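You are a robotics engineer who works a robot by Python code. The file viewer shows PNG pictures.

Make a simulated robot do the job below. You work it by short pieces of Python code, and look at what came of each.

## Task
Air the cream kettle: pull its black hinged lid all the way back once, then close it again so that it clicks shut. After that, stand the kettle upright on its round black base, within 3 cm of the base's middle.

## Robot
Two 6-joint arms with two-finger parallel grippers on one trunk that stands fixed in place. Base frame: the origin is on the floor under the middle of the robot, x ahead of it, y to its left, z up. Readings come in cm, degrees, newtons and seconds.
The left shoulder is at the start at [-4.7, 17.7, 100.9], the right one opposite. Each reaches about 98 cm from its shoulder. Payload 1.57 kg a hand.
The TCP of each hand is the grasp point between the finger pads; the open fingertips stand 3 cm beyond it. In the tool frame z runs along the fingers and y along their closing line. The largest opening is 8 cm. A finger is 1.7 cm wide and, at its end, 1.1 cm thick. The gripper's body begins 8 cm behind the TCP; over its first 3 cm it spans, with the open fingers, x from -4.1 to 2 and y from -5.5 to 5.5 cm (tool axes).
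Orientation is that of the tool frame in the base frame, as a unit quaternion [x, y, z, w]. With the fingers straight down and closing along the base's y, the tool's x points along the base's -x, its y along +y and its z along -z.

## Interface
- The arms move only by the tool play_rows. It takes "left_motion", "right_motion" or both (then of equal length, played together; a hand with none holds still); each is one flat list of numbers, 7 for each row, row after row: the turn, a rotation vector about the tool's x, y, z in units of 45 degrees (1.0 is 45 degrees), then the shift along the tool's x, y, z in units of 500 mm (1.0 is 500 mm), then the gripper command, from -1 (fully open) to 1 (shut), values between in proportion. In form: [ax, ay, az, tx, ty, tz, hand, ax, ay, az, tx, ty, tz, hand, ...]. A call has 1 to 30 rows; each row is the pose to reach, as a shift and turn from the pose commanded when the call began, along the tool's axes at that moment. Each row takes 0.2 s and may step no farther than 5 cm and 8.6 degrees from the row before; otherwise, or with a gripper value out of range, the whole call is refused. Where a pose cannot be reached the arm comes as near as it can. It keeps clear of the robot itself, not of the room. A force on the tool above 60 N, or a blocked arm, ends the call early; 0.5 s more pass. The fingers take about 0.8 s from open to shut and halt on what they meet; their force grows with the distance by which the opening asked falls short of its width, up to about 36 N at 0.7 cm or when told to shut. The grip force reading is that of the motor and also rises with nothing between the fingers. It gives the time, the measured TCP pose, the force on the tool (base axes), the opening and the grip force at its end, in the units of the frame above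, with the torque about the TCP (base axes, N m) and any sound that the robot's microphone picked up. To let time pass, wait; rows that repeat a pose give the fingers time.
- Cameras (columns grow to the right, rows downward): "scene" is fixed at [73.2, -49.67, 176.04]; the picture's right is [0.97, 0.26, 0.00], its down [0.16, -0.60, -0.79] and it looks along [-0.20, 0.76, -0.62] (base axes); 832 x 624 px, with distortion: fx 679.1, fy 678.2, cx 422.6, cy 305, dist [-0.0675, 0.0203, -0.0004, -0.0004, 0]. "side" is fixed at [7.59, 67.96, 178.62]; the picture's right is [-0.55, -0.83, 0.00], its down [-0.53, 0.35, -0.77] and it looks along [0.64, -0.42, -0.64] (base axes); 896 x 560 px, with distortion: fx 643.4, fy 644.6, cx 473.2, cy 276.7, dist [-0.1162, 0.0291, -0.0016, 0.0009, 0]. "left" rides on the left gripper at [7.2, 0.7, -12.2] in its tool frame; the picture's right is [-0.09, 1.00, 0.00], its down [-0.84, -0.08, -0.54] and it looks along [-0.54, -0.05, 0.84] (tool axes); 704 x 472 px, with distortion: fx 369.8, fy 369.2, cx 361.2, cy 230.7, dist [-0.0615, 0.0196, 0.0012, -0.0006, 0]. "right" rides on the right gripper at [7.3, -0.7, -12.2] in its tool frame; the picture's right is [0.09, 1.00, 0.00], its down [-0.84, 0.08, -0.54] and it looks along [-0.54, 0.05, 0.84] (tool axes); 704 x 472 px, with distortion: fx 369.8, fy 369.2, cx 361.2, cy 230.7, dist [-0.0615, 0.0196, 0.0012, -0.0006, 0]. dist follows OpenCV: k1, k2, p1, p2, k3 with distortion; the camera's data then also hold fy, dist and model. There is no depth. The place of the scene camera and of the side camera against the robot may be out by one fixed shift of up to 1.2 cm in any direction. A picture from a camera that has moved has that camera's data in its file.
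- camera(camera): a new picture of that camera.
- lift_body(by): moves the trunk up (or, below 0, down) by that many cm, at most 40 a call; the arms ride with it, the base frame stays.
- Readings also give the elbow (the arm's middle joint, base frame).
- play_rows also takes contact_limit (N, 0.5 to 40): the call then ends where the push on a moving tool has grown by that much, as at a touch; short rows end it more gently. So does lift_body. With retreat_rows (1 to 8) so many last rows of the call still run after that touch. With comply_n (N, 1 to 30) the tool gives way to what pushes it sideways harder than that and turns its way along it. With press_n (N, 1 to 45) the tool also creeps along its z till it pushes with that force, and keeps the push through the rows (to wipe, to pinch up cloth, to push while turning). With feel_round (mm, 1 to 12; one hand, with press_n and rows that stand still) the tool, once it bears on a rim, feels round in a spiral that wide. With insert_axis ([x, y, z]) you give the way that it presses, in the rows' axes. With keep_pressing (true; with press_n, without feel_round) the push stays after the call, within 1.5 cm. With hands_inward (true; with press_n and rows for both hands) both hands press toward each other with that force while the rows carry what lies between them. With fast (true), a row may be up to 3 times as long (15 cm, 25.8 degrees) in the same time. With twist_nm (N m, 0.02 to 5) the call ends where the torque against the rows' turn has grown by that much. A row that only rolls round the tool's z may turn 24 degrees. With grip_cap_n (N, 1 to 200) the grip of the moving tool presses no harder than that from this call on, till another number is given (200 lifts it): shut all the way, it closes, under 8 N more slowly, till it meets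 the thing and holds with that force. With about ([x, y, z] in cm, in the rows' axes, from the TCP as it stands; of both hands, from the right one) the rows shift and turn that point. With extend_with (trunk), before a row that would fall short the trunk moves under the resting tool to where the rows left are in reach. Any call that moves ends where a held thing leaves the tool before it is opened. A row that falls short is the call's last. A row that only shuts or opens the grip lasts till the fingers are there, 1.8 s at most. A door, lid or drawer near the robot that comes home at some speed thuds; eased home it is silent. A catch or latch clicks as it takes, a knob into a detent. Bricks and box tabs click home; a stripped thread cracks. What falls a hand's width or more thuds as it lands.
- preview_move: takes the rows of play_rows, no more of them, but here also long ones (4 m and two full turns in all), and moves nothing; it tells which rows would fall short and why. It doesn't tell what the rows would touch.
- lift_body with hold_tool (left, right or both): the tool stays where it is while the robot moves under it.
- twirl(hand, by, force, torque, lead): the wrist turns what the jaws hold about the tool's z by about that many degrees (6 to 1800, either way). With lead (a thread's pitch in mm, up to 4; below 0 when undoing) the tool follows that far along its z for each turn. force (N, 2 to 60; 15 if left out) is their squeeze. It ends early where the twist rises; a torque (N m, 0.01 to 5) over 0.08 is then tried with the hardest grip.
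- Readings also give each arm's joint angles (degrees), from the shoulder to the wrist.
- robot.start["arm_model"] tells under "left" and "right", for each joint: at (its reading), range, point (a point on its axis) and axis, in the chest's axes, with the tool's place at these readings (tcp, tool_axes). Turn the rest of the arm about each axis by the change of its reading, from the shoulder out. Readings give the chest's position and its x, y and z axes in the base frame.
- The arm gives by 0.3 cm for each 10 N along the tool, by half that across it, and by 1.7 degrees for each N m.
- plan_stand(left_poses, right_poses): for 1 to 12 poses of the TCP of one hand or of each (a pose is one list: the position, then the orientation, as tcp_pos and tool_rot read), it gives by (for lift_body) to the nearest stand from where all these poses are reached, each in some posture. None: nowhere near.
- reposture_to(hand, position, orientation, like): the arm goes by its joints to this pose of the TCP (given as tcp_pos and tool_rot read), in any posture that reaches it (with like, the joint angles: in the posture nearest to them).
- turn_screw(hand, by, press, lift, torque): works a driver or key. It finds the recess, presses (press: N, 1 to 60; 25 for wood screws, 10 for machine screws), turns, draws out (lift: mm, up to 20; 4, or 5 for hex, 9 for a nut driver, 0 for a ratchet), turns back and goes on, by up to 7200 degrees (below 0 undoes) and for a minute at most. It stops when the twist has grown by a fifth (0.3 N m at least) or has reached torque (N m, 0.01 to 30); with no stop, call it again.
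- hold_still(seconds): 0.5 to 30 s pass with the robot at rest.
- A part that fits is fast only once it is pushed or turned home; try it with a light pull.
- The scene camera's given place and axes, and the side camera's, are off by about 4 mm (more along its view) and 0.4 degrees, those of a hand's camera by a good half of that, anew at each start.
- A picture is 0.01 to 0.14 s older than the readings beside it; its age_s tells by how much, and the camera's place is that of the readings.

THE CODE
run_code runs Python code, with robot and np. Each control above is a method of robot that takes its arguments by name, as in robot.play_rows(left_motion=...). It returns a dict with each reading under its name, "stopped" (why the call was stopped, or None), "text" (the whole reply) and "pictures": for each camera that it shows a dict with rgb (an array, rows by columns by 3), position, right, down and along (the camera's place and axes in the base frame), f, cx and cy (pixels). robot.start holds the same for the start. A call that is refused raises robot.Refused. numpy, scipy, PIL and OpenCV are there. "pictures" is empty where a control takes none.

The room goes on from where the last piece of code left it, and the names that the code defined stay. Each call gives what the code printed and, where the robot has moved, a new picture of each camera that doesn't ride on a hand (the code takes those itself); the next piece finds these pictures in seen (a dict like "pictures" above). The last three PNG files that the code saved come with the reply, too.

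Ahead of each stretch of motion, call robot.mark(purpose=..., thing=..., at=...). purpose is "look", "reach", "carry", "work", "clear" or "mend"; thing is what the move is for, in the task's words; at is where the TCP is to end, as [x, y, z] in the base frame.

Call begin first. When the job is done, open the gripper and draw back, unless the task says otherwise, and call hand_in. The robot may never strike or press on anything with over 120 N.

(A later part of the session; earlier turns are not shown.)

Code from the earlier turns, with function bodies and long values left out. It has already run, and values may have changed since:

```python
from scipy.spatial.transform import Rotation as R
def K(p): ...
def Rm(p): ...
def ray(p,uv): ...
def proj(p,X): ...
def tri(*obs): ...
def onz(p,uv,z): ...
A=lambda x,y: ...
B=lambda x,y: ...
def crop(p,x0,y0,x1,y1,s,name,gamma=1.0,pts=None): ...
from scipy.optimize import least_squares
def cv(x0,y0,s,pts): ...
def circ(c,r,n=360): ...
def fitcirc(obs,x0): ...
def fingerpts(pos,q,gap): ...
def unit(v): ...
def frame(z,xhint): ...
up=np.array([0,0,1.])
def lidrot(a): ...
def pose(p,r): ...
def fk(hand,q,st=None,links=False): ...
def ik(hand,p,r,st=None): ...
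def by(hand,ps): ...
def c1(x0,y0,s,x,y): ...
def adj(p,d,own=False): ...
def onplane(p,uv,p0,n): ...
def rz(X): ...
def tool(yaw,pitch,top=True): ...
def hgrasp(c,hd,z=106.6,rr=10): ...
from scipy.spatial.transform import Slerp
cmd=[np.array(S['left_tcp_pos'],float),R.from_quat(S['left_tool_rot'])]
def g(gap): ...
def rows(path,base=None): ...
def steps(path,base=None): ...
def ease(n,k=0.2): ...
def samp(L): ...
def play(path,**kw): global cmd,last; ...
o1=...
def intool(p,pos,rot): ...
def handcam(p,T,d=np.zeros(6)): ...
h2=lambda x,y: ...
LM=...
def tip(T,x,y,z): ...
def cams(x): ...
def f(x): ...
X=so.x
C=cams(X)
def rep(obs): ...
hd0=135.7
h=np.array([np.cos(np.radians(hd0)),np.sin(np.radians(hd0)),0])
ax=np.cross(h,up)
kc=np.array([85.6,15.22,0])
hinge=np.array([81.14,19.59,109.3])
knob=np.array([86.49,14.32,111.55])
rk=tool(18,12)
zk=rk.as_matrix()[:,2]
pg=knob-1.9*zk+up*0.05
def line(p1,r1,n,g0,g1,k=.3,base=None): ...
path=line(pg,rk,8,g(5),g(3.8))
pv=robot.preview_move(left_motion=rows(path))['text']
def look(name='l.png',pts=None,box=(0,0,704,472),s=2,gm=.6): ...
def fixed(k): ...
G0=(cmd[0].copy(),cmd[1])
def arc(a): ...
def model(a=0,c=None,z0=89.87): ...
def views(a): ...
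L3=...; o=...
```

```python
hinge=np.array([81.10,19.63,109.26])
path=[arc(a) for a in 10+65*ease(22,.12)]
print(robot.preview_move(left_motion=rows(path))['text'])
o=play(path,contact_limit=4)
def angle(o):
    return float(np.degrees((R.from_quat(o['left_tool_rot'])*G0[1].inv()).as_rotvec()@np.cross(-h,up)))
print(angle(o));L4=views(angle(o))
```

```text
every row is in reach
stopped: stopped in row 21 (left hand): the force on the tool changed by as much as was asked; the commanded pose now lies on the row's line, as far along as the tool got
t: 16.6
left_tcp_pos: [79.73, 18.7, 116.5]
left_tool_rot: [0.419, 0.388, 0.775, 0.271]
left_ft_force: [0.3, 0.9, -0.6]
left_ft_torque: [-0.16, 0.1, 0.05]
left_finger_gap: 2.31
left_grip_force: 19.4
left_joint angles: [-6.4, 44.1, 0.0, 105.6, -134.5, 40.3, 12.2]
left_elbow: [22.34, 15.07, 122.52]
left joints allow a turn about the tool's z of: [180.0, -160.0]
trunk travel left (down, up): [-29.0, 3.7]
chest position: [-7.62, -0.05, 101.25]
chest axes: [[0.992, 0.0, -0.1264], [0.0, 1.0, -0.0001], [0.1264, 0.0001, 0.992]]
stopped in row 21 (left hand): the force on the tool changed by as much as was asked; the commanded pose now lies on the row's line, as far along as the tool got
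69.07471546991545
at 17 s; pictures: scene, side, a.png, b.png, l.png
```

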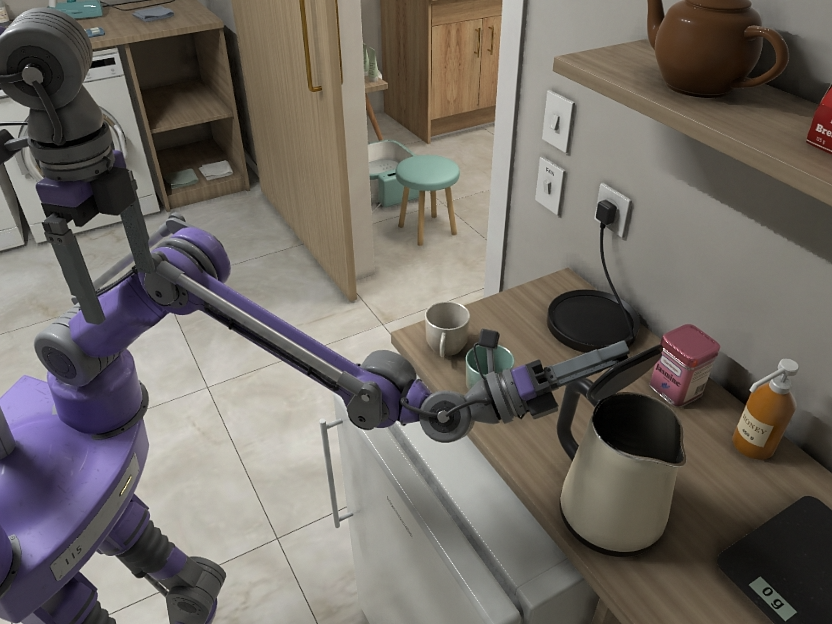

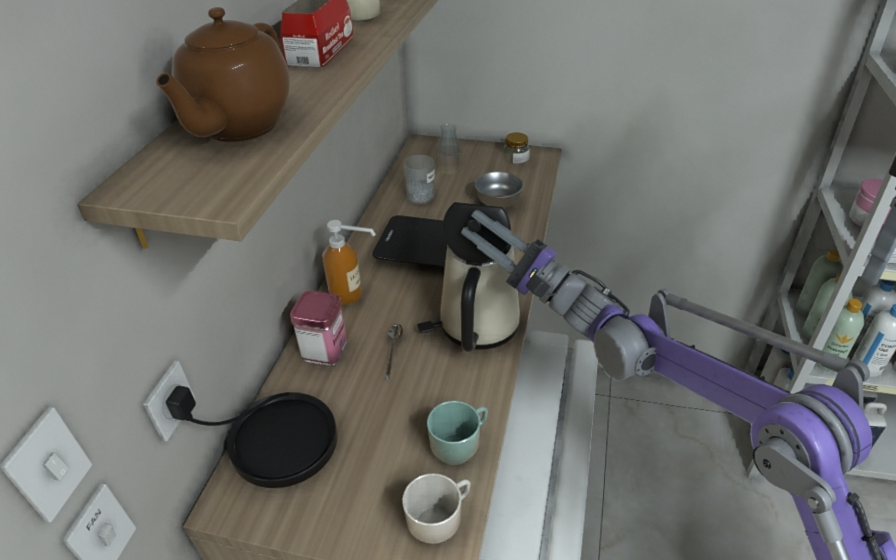

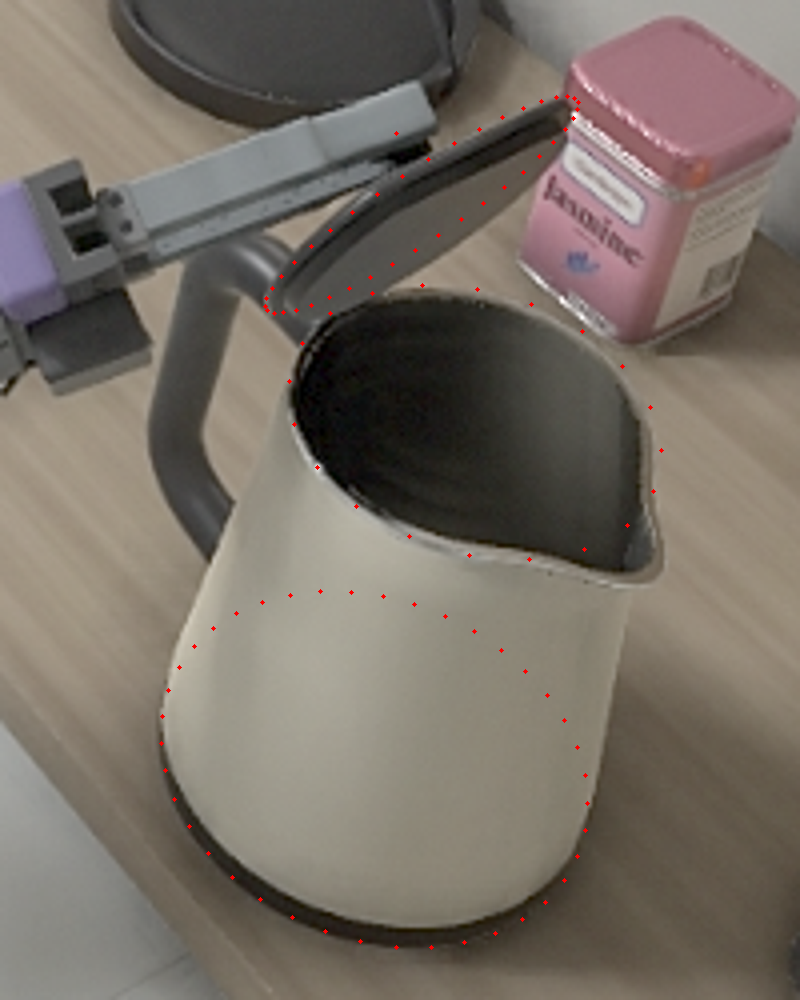

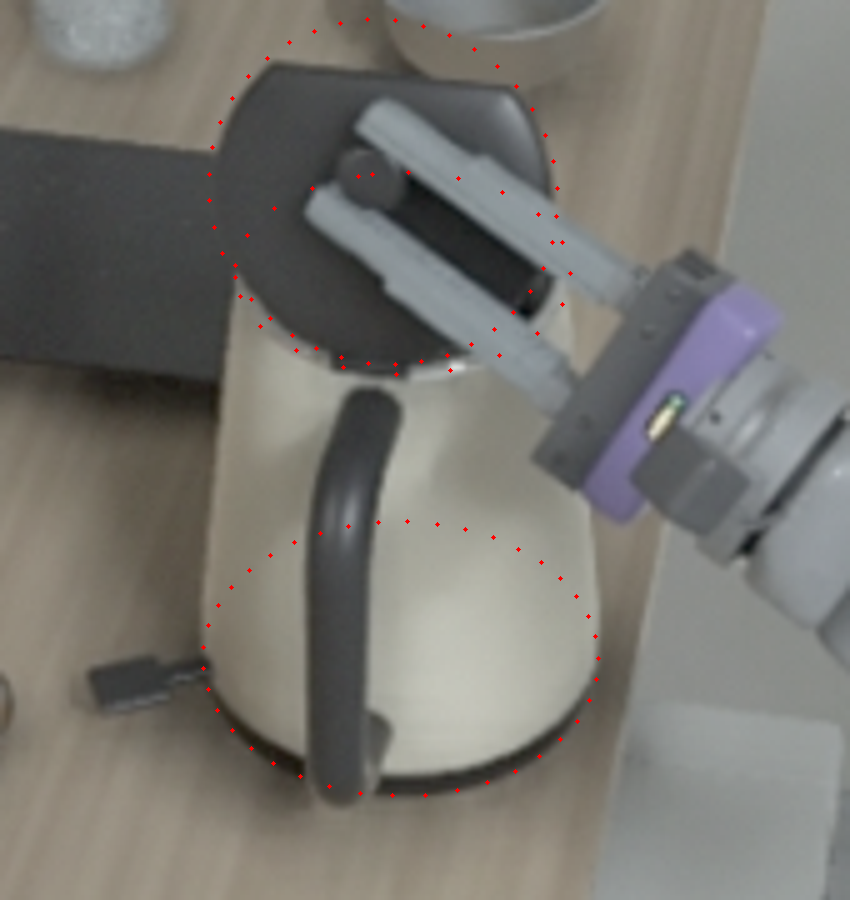

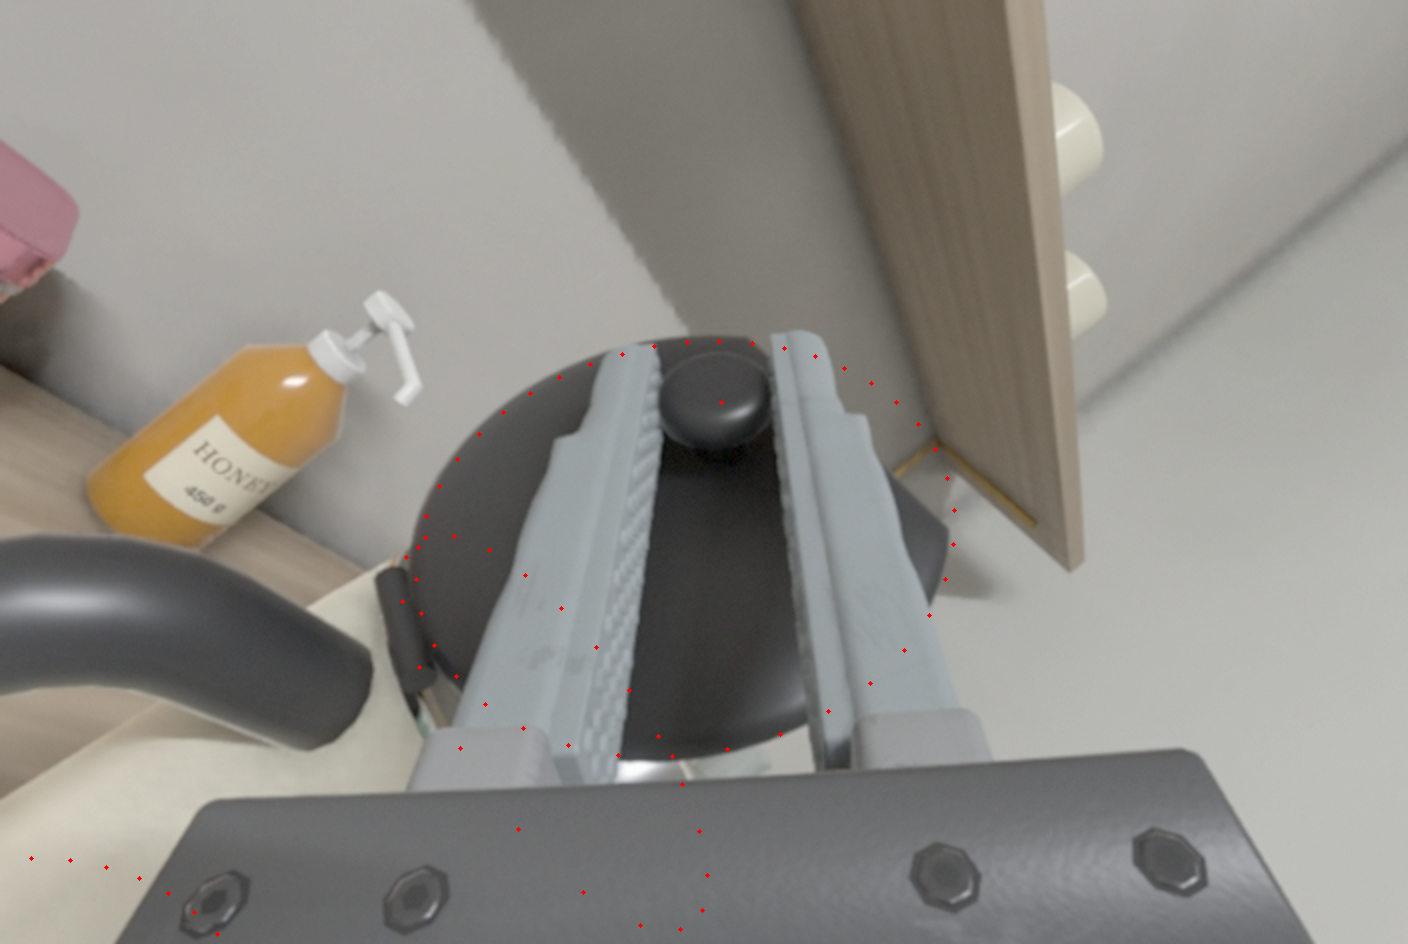

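```python
def onarc(o):
    p=(np.array(o['left_tcp_pos'])+fk('left',o['left_joint angles'],o)[0])/2
    aa=np.arange(-10,140,.1);d=[np.linalg.norm(arc(a)[0]-p) for a in aa];a=aa[np.argmin(d)]
    print('angle by position',round(a,1),'off',p-arc(a)[0],'by turn',round(angle(o),1),'rot off',np.degrees((R.from_quat(o['left_tool_rot'])*arc(a)[1].inv()).as_rotvec()))
    F=np.array(o.get('left_mean force',o['left_ft_force']));T=np.array(o['left_ft_torque'])+np.cross((p-hinge)/100,F)
    print('torque on tool about hinge (+ opening)',round(T@np.cross(-h,up),3))
    return a
a_now=onarc(o)
```

```text
angle by position 70.1 off [ 0.04  0.04 -0.03] by turn 69.1 rot off [0.59 0.85 0.18]
torque on tool about hinge (+ opening) 0.072
at 17 s; pictures: none, as the robot has not moved
```

```python
cmd=list(arc(70.0)[:2])
path=[arc(a) for a in np.arange(71.5,100.1,1.5)]
print(robot.preview_move(left_motion=rows(path))['text'])
o=play(path,contact_limit=4)
a_now=onarc(o);L5=views(a_now)
```

```text
every row is in reach
stopped: stopped in row 13 (left hand): the force on the tool changed by as much as was asked; the commanded pose now lies on the row's line, as far along as the tool got
t: 19.7
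left_tcp_pos: [78.35, 20.09, 116.22]
left_tool_rot: [0.304, 0.433, 0.772, 0.353]
left_ft_force: [2.2, -1.9, 0.4]
left_ft_torque: [0.18, 0.04, 0.03]
left_finger_gap: 2.28
left_grip_force: 19.0
left_joint angles: [-6.7, 46.7, 0.0, 107.7, -134.9, 49.1, 27.1]
left_elbow: [22.92, 14.58, 121.06]
left joints allow a turn about the tool's z of: [200.0, -140.0]
trunk travel left (down, up): [-29.0, 3.7]
chest position: [-7.63, -0.08, 101.24]
chest axes: [[0.992, 0.0, -0.1264], [0.0, 1.0, 0.0002], [0.1264, -0.0002, 0.992]]
stopped in row 13 (left hand): the force on the tool changed by as much as was asked; the commanded pose now lies on the row's line, as far along as the tool got
angle by position 85.9 off [0.02 0.04 0.04] by turn 86.1 rot off [-0.07 -0.18  0.06]
torque on tool about hinge (+ opening) -0.364
at 20 s; pictures: scene, side, a.png, b.png, l.png
```

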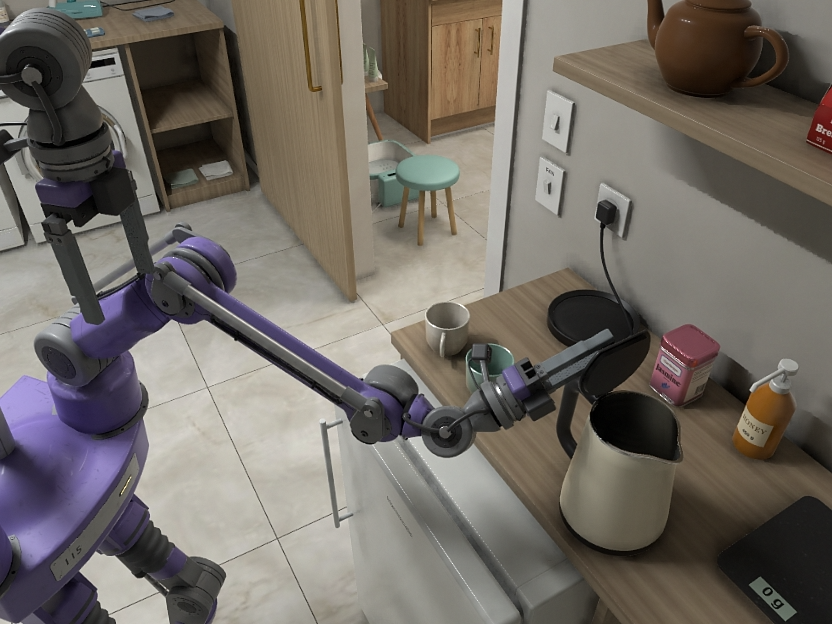

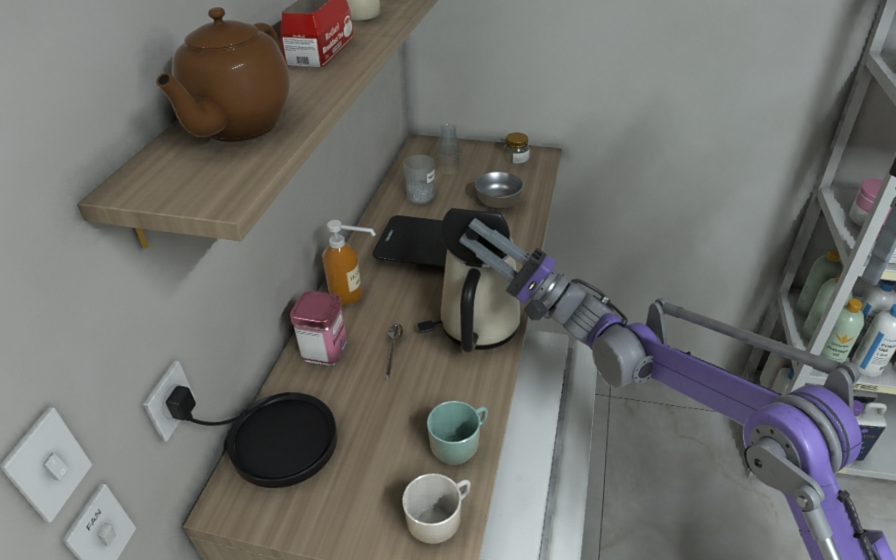

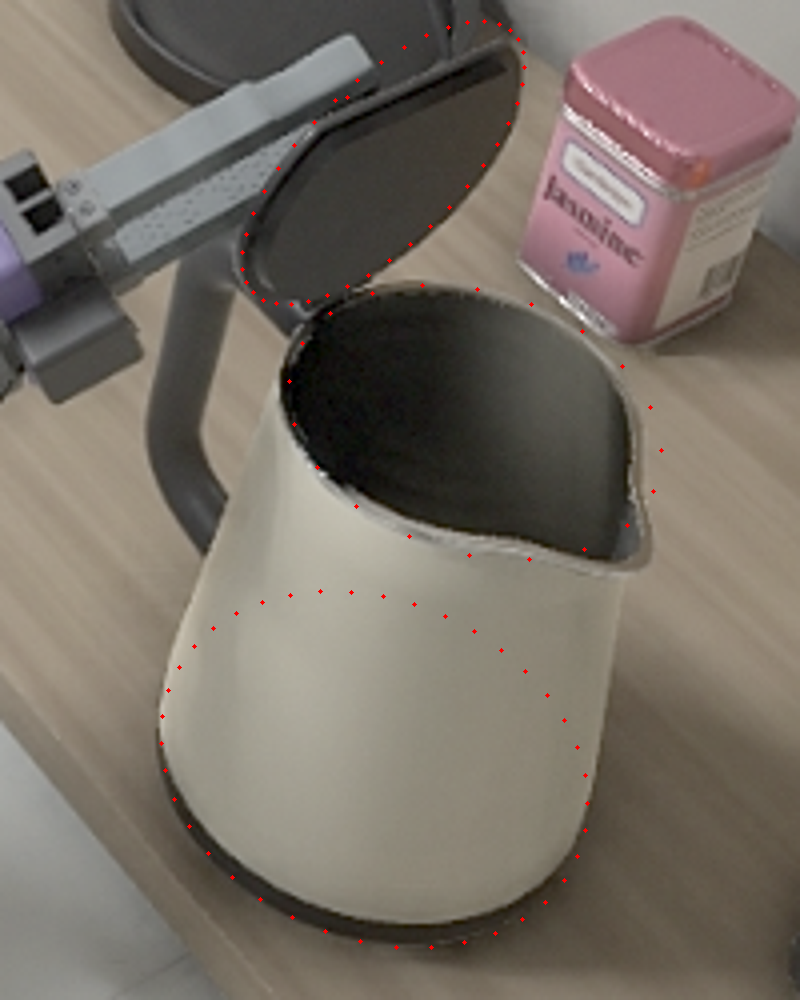

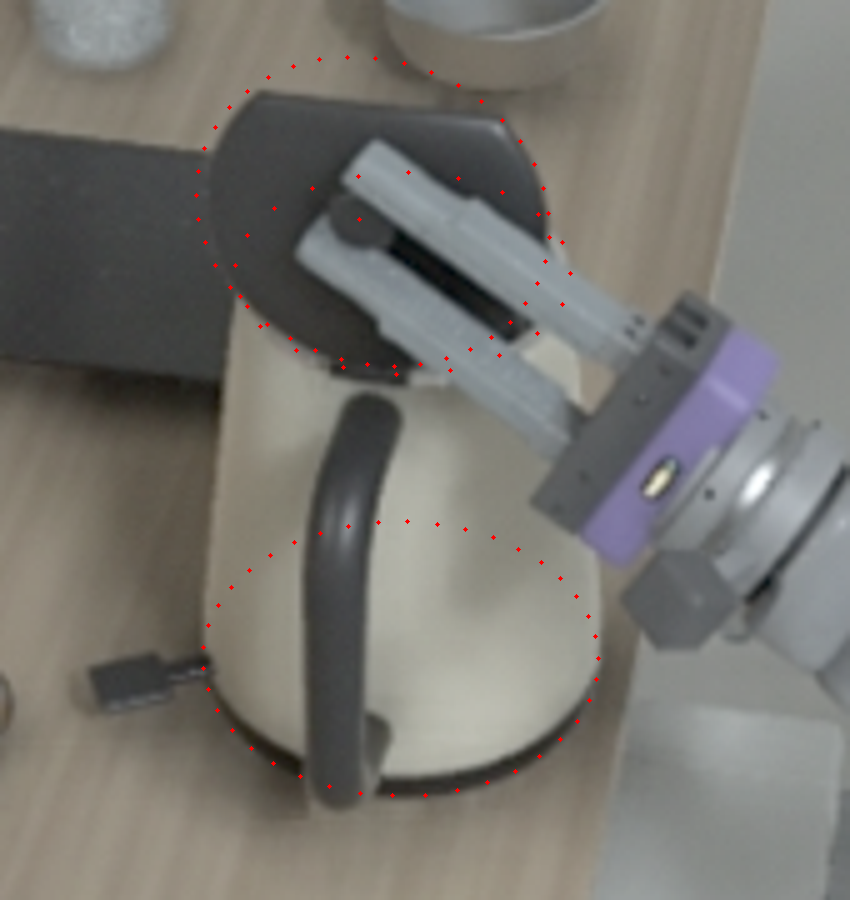

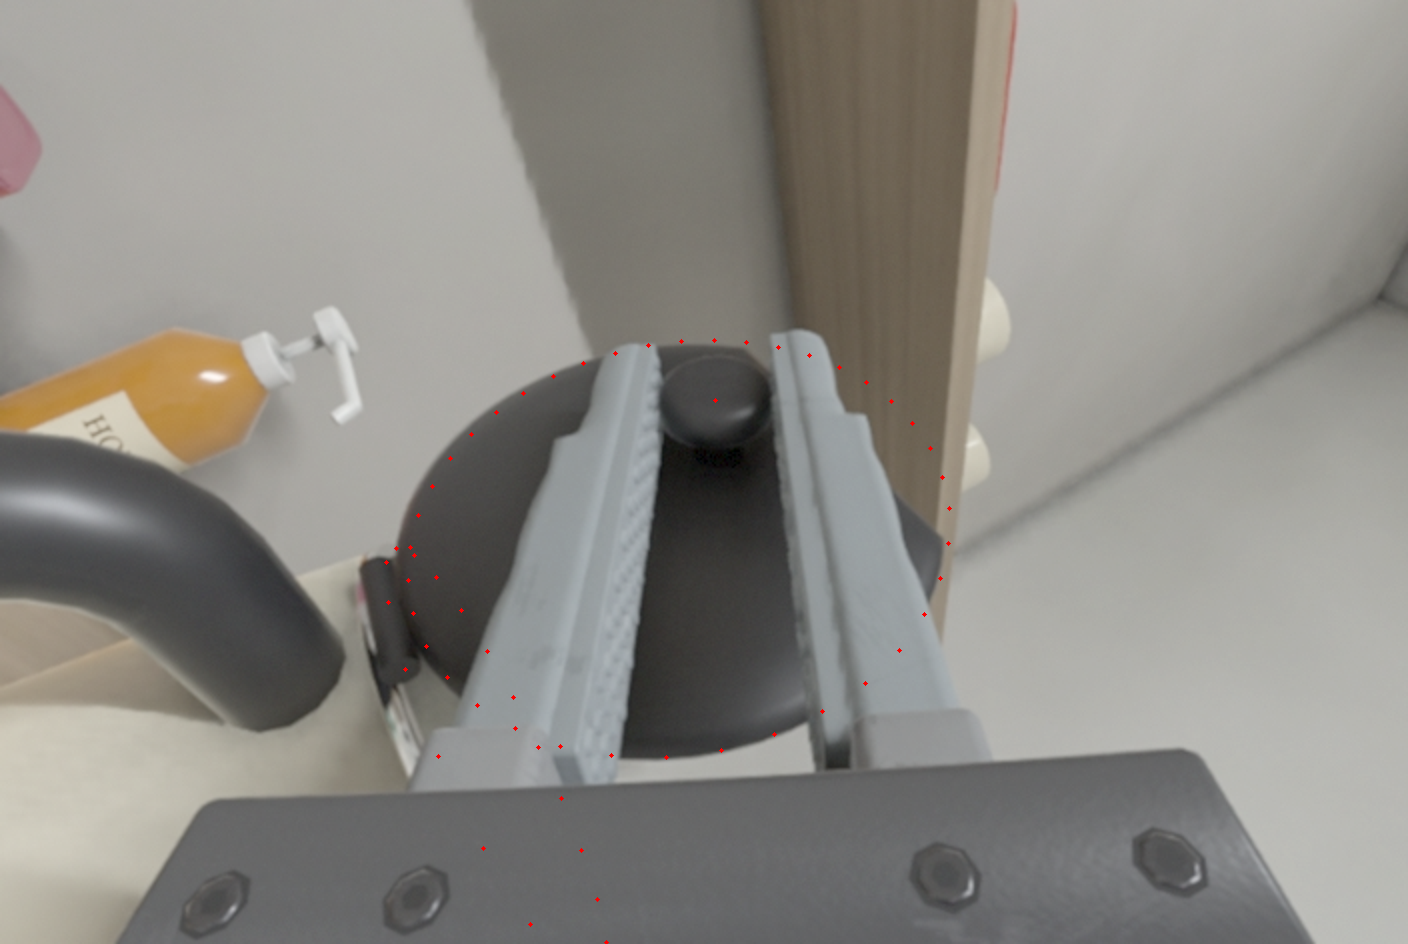

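```python
r_=robot.camera(camera='scene');print(r_['text'])
ims=[robot.camera(camera='scene') for i in range(6)]
print([i.get('left_ft_force') for i in ims],[i.get('t') for i in ims])
q=dict(C['sc']);q['rgb']=np.mean([i['pictures']['scene']['rgb'] for i in ims],axis=0)
crop(q,570,320,700,480,7,'a.png',.35)
```

```text
taken
[None, None, None, None, None, None] [None, None, None, None, None, None]
at 20 s; pictures: a.png
```

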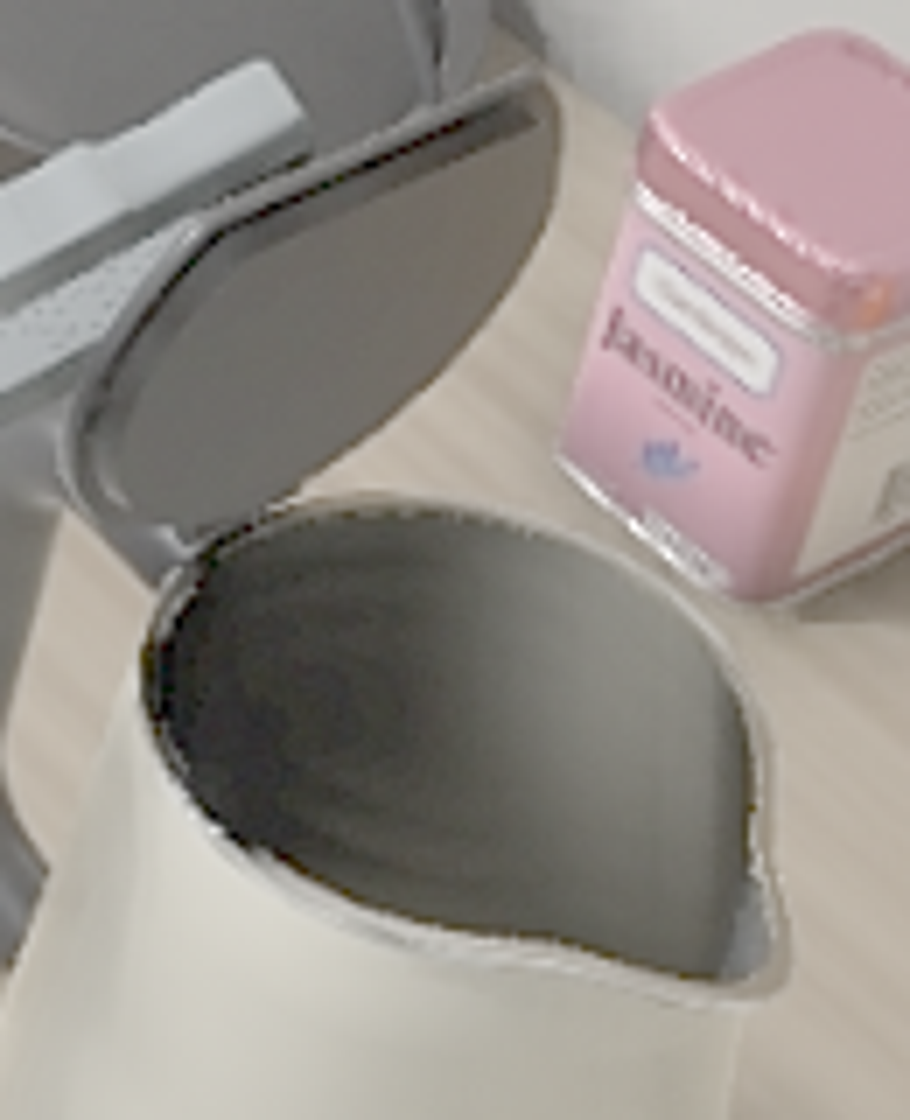

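```python
cmd=list(arc(86.2)[:2])
angs=[85,83,80.5]+list(np.linspace(77.5,8,20))+[5.5,3.5,2,0.8,0,-0.6]
path=[arc(a) for a in angs]
pv=robot.preview_move(left_motion=rows(path))['text'];print(pv)
robot.mark(purpose='work',thing="kettle's black hinged lid (close till it clicks)",at=[float(v) for v in arc(0)[0]])
o=play(path,contact_limit=14)
a_now=onarc(o);L6=views(max(a_now,0))
```

```text
every row is in reach
stopped: None
t: 25.9
left_tcp_pos: [84.65, 13.81, 112.03]
left_tool_rot: [0.768, 0.125, 0.621, -0.095]
left_ft_force: [-1.4, 2.2, -3.4]
left_ft_torque: [-0.12, -0.01, -0.07]
left_finger_gap: 2.3
left_grip_force: 20.1
left_joint angles: [-9.0, 48.1, 0.0, 87.2, -78.3, 27.1, -97.7]
left_elbow: [23.46, 13.75, 120.57]
left joints allow a turn about the tool's z of: [70.0, -270.0]
trunk travel left (down, up): [-29.0, 3.7]
chest position: [-7.63, -0.03, 101.25]
chest axes: [[0.992, 0.0, -0.1264], [0.0, 1.0, -0.0003], [0.1264, 0.0003, 0.992]]
heard: click
angle by position 0.7 off [-0.02  0.01 -0.01] by turn 0.4 rot off [-0.07  0.49  0.05]
torque on tool about hinge (+ opening) -0.064
at 26 s; pictures: scene, side, a.png, b.png, l.png
```

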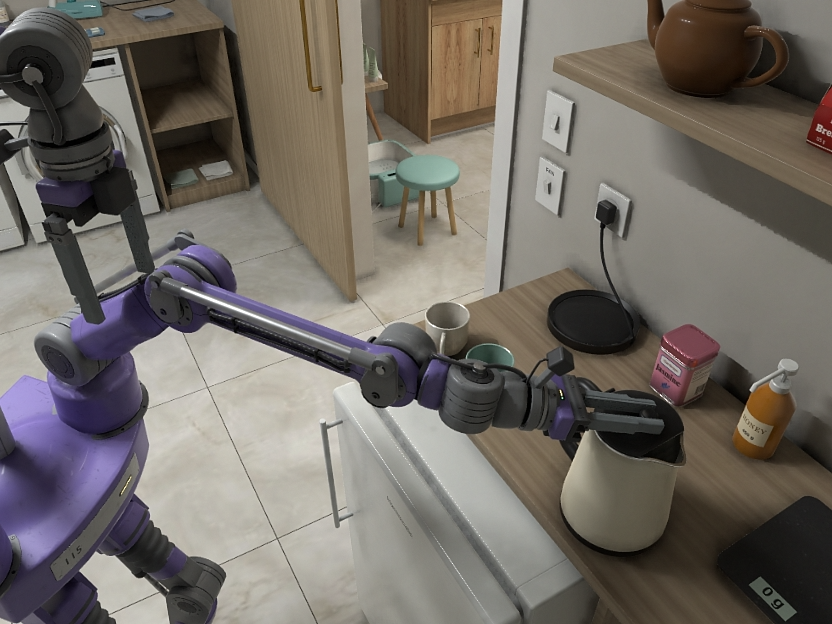

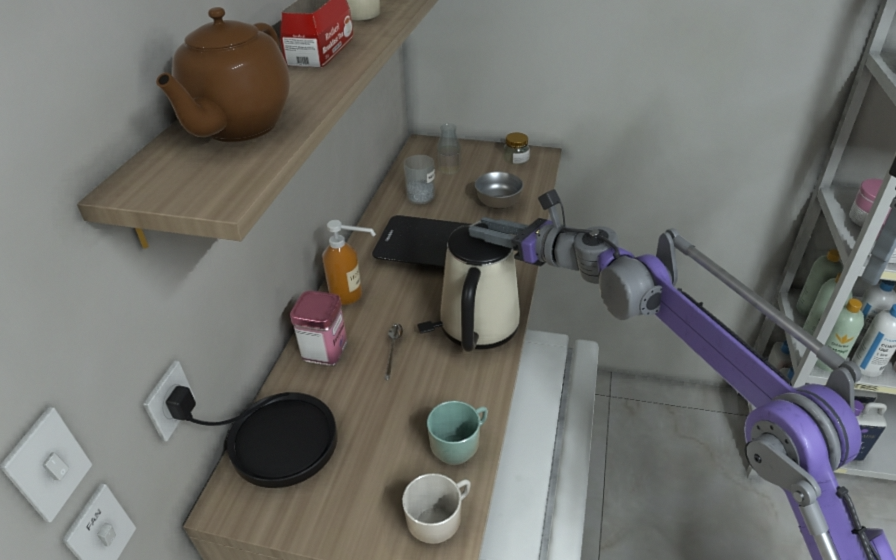

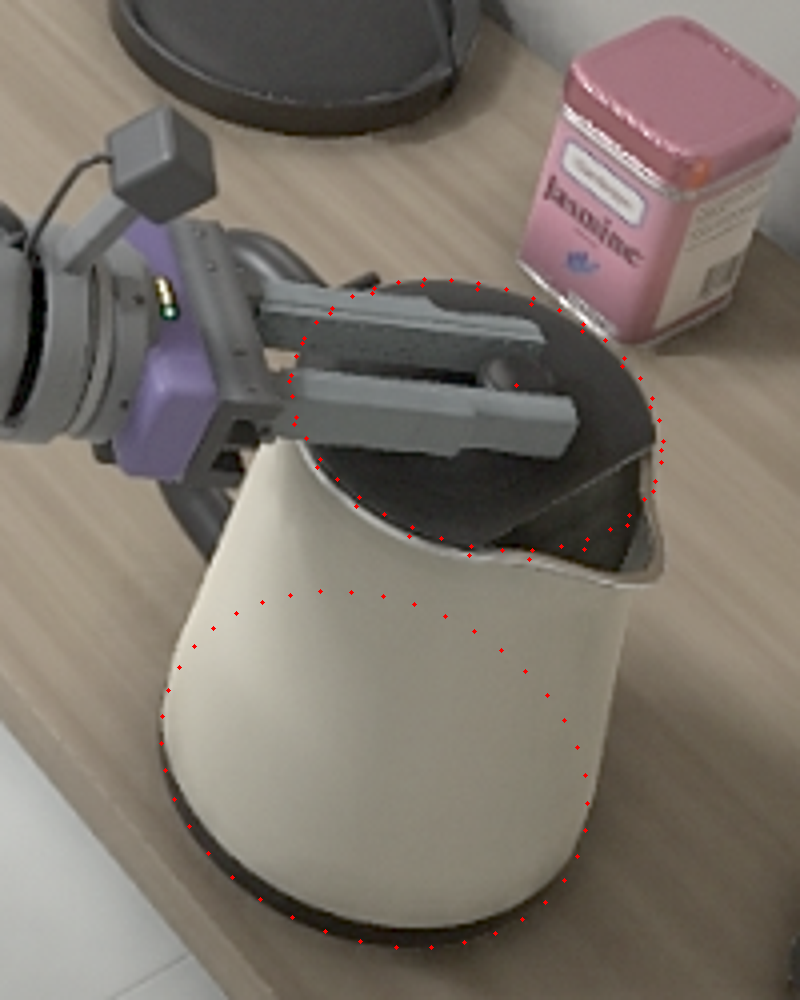

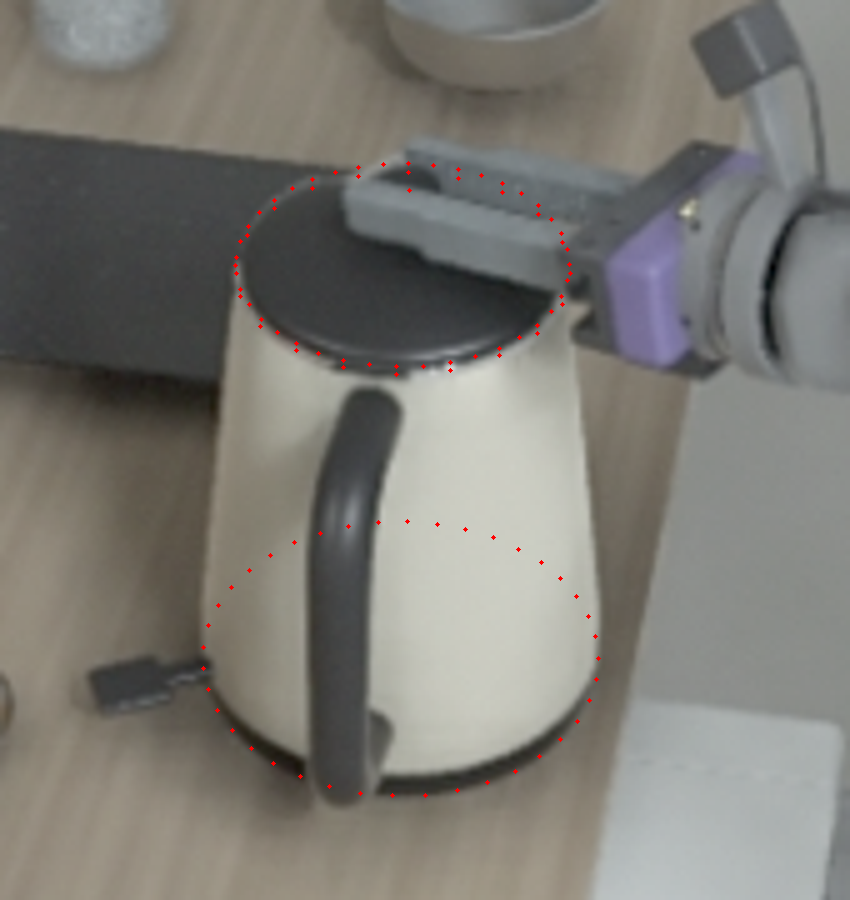

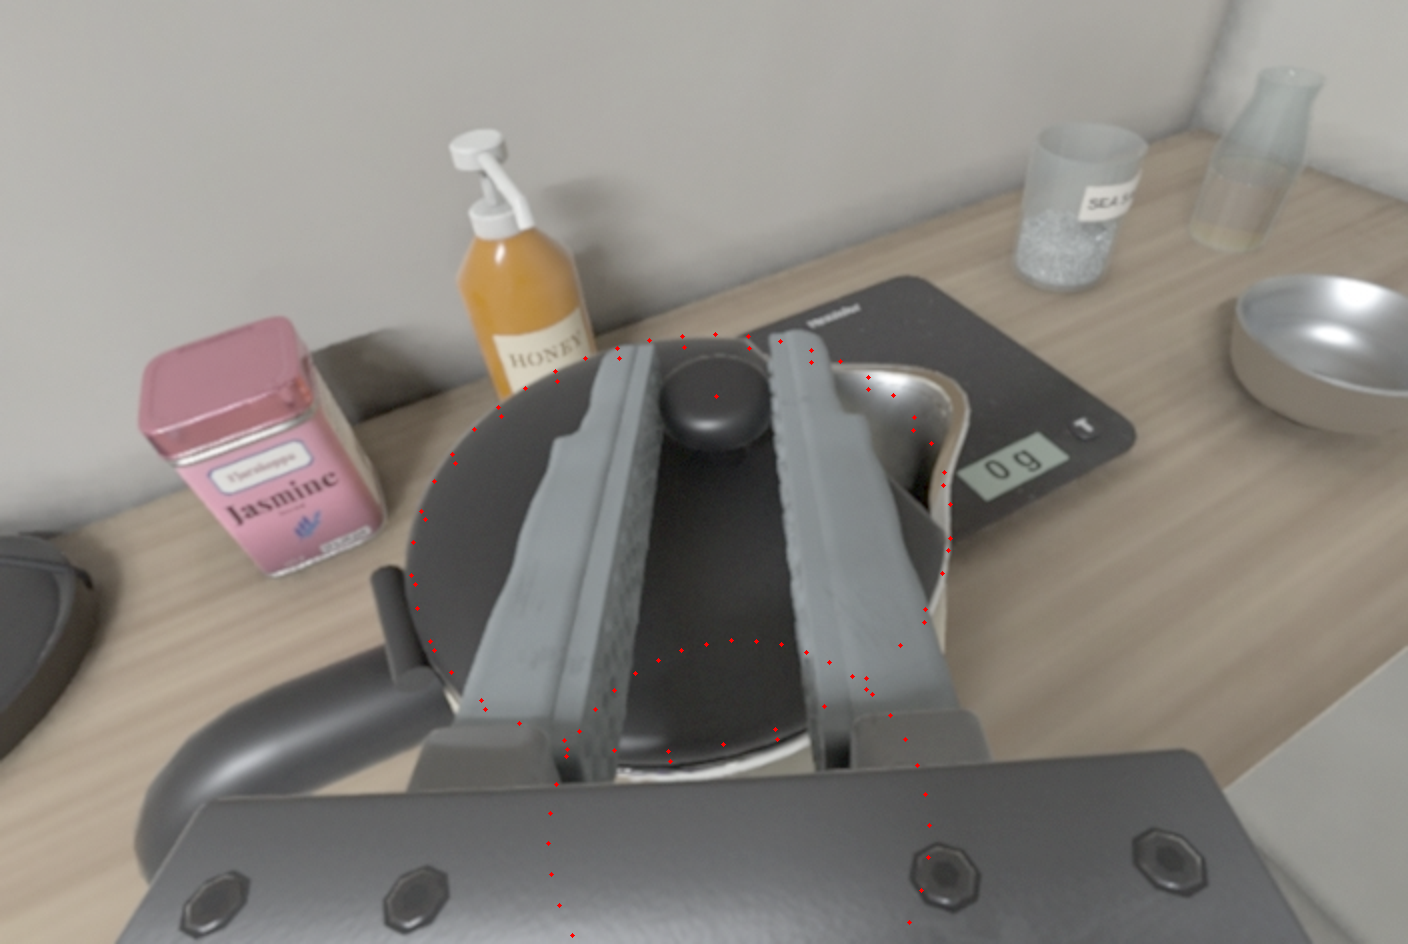

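```python
from scipy.interpolate import splprep,splev
def hcurve(ctrl,n=300):
    tck,u=splprep(np.array(ctrl).T,s=0);return np.array(splev(np.linspace(0,1,n),tck)).T
def h3(rzs,lat=0): return kc+np.outer(rzs[:,0],h)+np.outer(rzs[:,1],up)+lat*ax
sil=[(L5,[(10,433),(100,443),(180,475),(250,525),(300,595),(10,598),(80,607),(140,635),(200,690)]),
     (L4,[(10,538),(100,535),(180,552),(260,587),(330,625),(10,693),(80,684),(160,692),(240,722)]),
     (L6,[(370,653),(300,675),(220,712),(165,765),(138,830),(260,795),(330,762),(400,737)]),
     (L3,[(370,645),(300,662),(220,688),(150,728),(100,785),(78,850),(250,795),(330,765),(400,742)])]
rs=[ray(p,h2(*uv)) for p,pts in sil for uv in pts]
rs+=[ray(C['sc'],c1(530,350,5,*uv)) for uv in[(340,185),(290,145),(245,134),(200,155),(178,205),(160,290),(138,380),(310,260),(270,222),(240,235),(222,310),(206,385)]]
rs+=[ray(C['sd'],B(*uv)) for uv in[(395,460),(466,475),(368,560),(447,560),(364,650),(440,650),(366,750),(438,750)]]
def ctrl(x): return [(5.8,x[0]),(8,x[1]),(9.8,x[2]),(11.2+x[3],106.8+x[3]),(x[4],105.3),(x[5],103),(x[6],99.5),(x[7],96.3)]
def f2(x):
    Xs=h3(hcurve(ctrl(x)),x[9]);return [np.linalg.norm(np.cross(Xs-o_,d_),axis=1).min()-x[8] for o_,d_ in rs]
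s2=least_squares(f2,[107.3,107.4,107.4,0,12.1,12.4,12.4,12.4,1,0]);print(s2.x,np.std(s2.fun));HC=hcurve(ctrl(s2.x));print(HC[::15])
crop(L5,0,150,352,472,3,'a.png',.6,h3(HC[::8],s2.x[9]))
```

```text
[107.32 107.09 107.25   0.04  12.34  12.47  12.62  12.71   1.09   0.09] 0.09826696443950025
[[  5.8  107.32]
 [  6.63 107.07]
 [  7.44 107.04]
 [  8.26 107.13]
 [  9.07 107.23]
 [  9.9  107.25]
 [ 10.72 107.09]
 [ 11.44 106.69]
 [ 11.99 106.06]
 [ 12.34 105.29]
 [ 12.48 104.48]
 [ 12.49 103.66]
 [ 12.47 102.83]
 [ 12.48 102.  ]
 [ 12.51 101.18]
 [ 12.56 100.36]
 [ 12.62  99.54]
 [ 12.68  98.72]
 [ 12.72  97.9 ]
 [ 12.73  97.07]]
at 26 s; pictures: a.png
```

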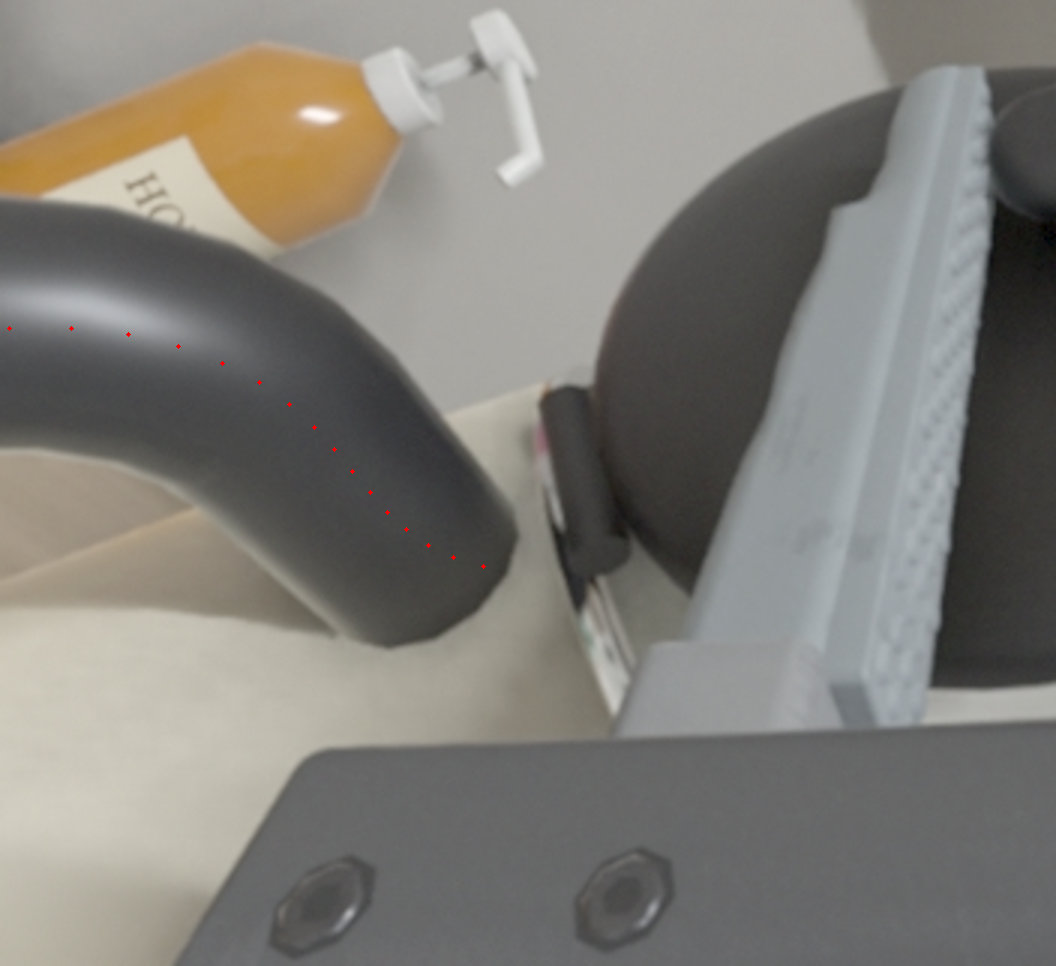

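```python
HCfull=hcurve([(5.9,107.15),(8,107.15),(9.8,107.15),(11.25,106.8),(12.3,105.3),(12.5,103),(12.55,99.5),(12.55,96.5),(11.6,94.4),(9.6,93.7),(7.7,93.6)],120)
def ksdf(Xs,c=None,hdir=None,dz=0):
    c=kc if c is None else c;hh=h if hdir is None else np.array([np.cos(np.radians(hdir)),np.sin(np.radians(hdir)),0])
    Y=Xs-np.array([c[0],c[1],dz]);rr=np.hypot(Y[:,0],Y[:,1]);z=Y[:,2]
    Rb=np.clip(6.1+0.125*(109-z),6.1,8.2);top=110.3-0.7*np.clip(rr/6,0,1)**2
    a,b=rr-Rb,z-top;body=np.where((a<0)|(b<0),np.maximum(a,b),np.hypot(a,b))
    Hh=np.outer(HCfull[:,0],hh)+np.outer(HCfull[:,1],up)
    han=np.linalg.norm(Y[:,None]-Hh[None],axis=2).min(1)-1.08
    kn=np.linalg.norm(Y-(-1.27*hh+111.55*up),axis=1)-1.2
    return body.min(),han.min(),kn.min()
def handpts(gap):
    pts=[]
    for sy in(-1,1):
        for z in np.linspace(-8,3,23):
            th=1.2 if z>0.4 else 1.8
            for x in(-.85,0,.85):
                for y in(gap/2,gap/2+th): pts.append([x,sy*y,z])
    for x in np.linspace(-4.1,2,5):
        for y in np.linspace(-5.5,5.5,9):
            for z in(-8,-11): pts.append([x,y,z])
    for x in(6,10):
        for y in(-1.3,2.7):
            for z in(-11,-15): pts.append([x,y,z])
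    return np.array(pts)
def clear(path,**kw): return np.array([ksdf(p+r.apply(handpts(4*(1-gr))),**kw) for p,r,gr in path])
def sidegrip(c,hdir,z,theta=64,rc=8.55,back=1.2):
    hh=np.array([np.cos(np.radians(hdir)),np.sin(np.radians(hdir)),0]);y=np.radians(hdir-180+theta)
    zt=np.array([np.cos(y),np.sin(y),0]);r=frame(zt,np.cross(up,zt))
    return np.array([c[0],c[1],z])+rc*hh-back*zt,r
pw,rw=sidegrip(kc,hd0,107.15);zw=rw.as_matrix()[:,2]
print(pw,ik('left',pw,rw,last));print(clear([(pw+up*.1,rw,g(4)),(pw,rw,g(2.15))]))
bc=np.array([79.44,59.07,0])
for hd in(170,178,185):
    p,r=sidegrip(bc,hd,108.2);print(hd,p,ik('left',p,r,last))
cmd=[(np.array(last['left_tcp_pos'])+fk('left',last['left_joint angles'],last)[0])/2,R.from_quat(last['left_tool_rot'])]
def W(r_,s_,z_): return kc+r_*h+s_*ax+z_*up
tip0=cmd[0]+cmd[1].apply([0,0,3]);tipE=pw-1.3*zw+up*.1
wp=np.array([tip0,W(0,-1.8,112.8),W(5,-4,113.6),W(9.6,-4.2,110.8),W(10.1,-3.2,107.9),tipE])
tck,u=splprep(wp.T,s=0);sl=Slerp([0,1],R.concatenate([cmd[1],rw]))
path=[(cmd[0],cmd[1],g(4.2))]
for s in ease(17,.2):
    s=min(s,1);t=np.clip((s-.06)/.92,0,1);r=sl(t);path.append((np.array(splev(s,tck))-r.apply([0,0,3]),r,g(4.2)))
print(np.c_[np.array([p for p,_,_ in path]),clear(path)]);print(steps(path))
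for p,r,_ in path[::3]: print([s for s in ik('left',p,r,last)[1] if s[5]>0])
print(robot.preview_move(left_motion=rows(path))['text'])
```

```text
[ 78.35  20.79 107.15] (np.float64(53.06361552181853), [array([  -4. ,   39.8,    0. ,  112.8, -106.5,   24.7,   17.5]), array([  -4. ,   39.8,    0. ,  112.8,   73.4,  -24.8, -162.5])])
[[ 0.39  0.81  7.23]
 [ 0.49 -0.01  7.43]]
170 [ 70.31  59.58 108.2 ] (np.float64(57.2866779941087), [array([ 21.7,  46.2,   0. , 105.8, -97.9,  32.7,  12.5]), array([  21.7,   46.2,    0. ,  105.8,   82.1,  -32.7, -167.4])])
178 [ 70.33  58.31 108.2 ] (np.float64(58.763126590062754), [array([ 18.6,  48.8,   0. , 103. , -94.9,  43.7,  10. ]), array([  18.6,   48.8,    0. ,  103. ,   85. ,  -43.7, -170. ])])
185 [ 70.49  57.2  108.2 ] (np.float64(60.59062705486345), [array([ 16.1,  52.5,   0. ,  99.3, -93.3,  53.1,   8.7]), array([  16.1,   52.5,    0. ,   99.3,   86.7,  -53.1, -171.2])])
[[ 84.68  13.78 112.06   0.34   3.78   0.86]
 [ 84.51  13.68 112.15   0.41   3.84   0.91]
 [ 83.99  13.43 112.39   0.63   4.     0.84]
 [ 83.09  13.16 112.78   0.88   4.14   0.97]
 [ 81.81  13.06 113.25   1.07   4.15   1.77]
 [ 80.5   13.21 113.65   1.28   3.92   2.62]
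 [ 79.19  13.59 113.94   1.47   3.79   3.61]
 [ 77.9   14.14 114.06   1.58   3.79   4.66]
 [ 76.65  14.83 113.98   1.76   3.88   5.74]
 [ 75.47  15.62 113.66   2.47   3.8    6.8 ]
 [ 74.43  16.45 113.09   3.08   3.58   7.81]
 [ 73.58  17.23 112.24   3.77   3.1    8.65]
 [ 73.    17.92 111.12   4.32   2.56   9.3 ]
 [ 72.78  18.44 109.76   4.28   2.22   9.73]
 [ 73.02  18.85 108.4    3.91   1.97   9.86]
 [ 73.59  19.11 107.62   3.2    1.71   9.72]
 [ 74.1   19.28 107.32   2.69   1.57   9.47]
 [ 74.3   19.34 107.25   2.53   1.52   9.33]]
(array([0. , 0.2, 0.6, 1. , 1.4, 1.4, 1.4, 1.4, 1.4, 1.5, 1.5, 1.4, 1.4, 1.5, 1.4, 1. , 0.6, 0.2]), array([0. , 0. , 0. , 3.6, 7.2, 7.2, 7.2, 7.2, 7.2, 7.2, 7.2, 7.2, 7.2, 7.2, 7.2, 5.3, 2.3, 0. ]))
[array([ -9. ,  48. ,   0. ,  87.4, -78.4,  27.1, -97.6])]
[array([ -9.7,  44.1,   0. ,  89.9, -79.5,  27.4, -92.9])]
[array([ -9.6,  35.3,   0. ,  96.9, -86. ,  25.8, -65.8])]
[array([ -8.2,  29. ,   0. , 104.2, -93.6,  24.5, -37.6])]
[array([  -6.6,   27.7,    0. ,  112.5, -100.9,   24.5,   -9.6])]
[array([  -5.9,   32.6,    0. ,  118. , -105.1,   26.3,   13.8])]
every row is in reach
at 26 s; pictures: scene, side
```

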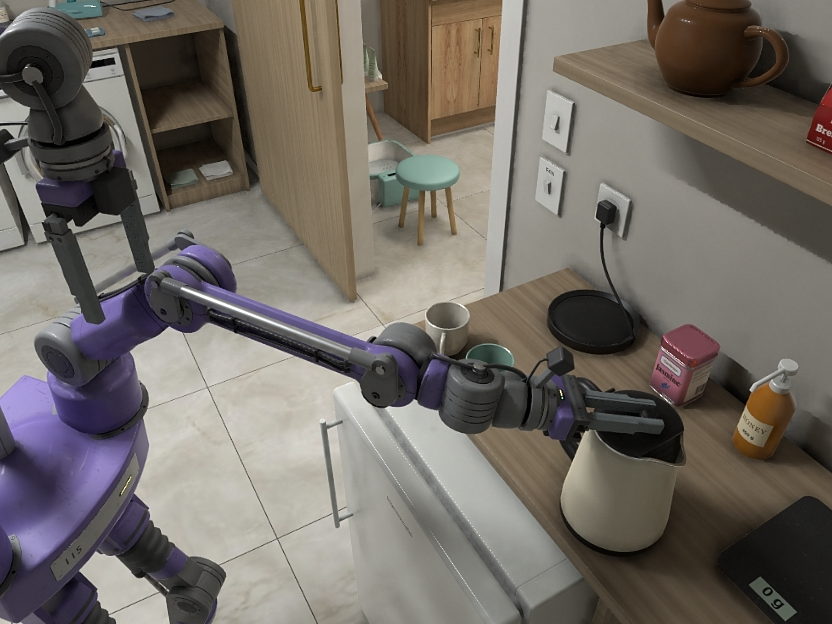

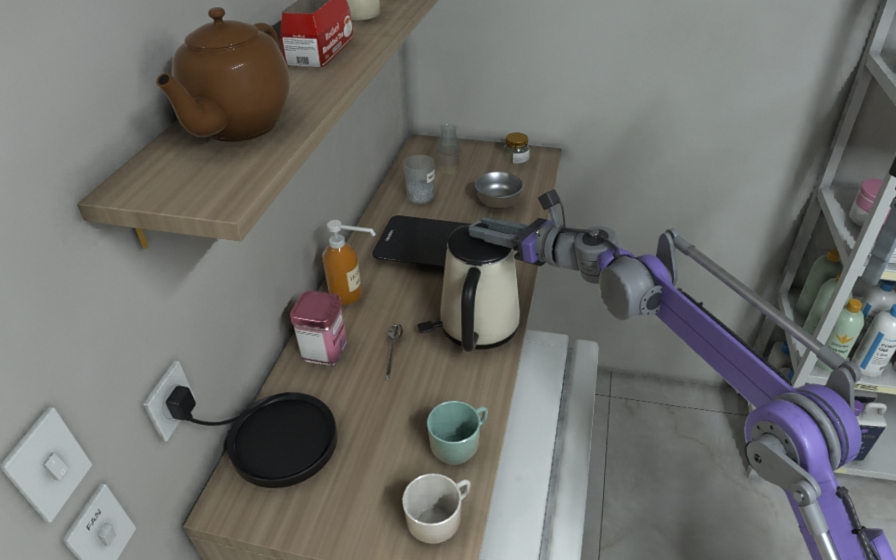

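```python
robot.mark(purpose='reach',thing="cream kettle's handle",at=[float(v) for v in pw])
o=play(path)
axis_pts=np.array([pw+zw*t+up*s for t in(1.2,3) for s in(-2.1,2.1)])
tipc=np.array([pw+rw.apply([x,y,3]) for x in(-.85,.85) for y in(-3.2,-2,2,3.2)])
L7=look(pts=np.vstack([h3(HCfull[::4]),tipc]))
crop(fixed('scene'),520,320,720,570,4,'a.png',.6,model(0));crop(fixed('side'),400,190,570,370,5,'b.png',.6,model(0))
```

```text
stopped: None
t: 30.5
left_tcp_pos: [74.33, 19.31, 107.25]
left_tool_rot: [0.407, 0.578, 0.579, 0.407]
left_ft_force: [-0.5, -0.7, -0.3]
left_ft_torque: [0.02, -0.02, 0.0]
left_finger_gap: 4.2
left_grip_force: 0.1
left_joint angles: [-5.7, 34.2, 0.0, 117.7, -105.9, 26.3, 16.8]
left_elbow: [17.68, 15.68, 126.92]
left joints allow a turn about the tool's z of: [190.0, -150.0]
trunk travel left (down, up): [-29.0, 3.7]
chest position: [-7.64, -0.06, 101.25]
chest axes: [[0.992, 0.0, -0.1263], [0.0, 1.0, 0.0], [0.1263, 0.0, 0.992]]
at 31 s; pictures: scene, side, l.png, a.png, b.png
```

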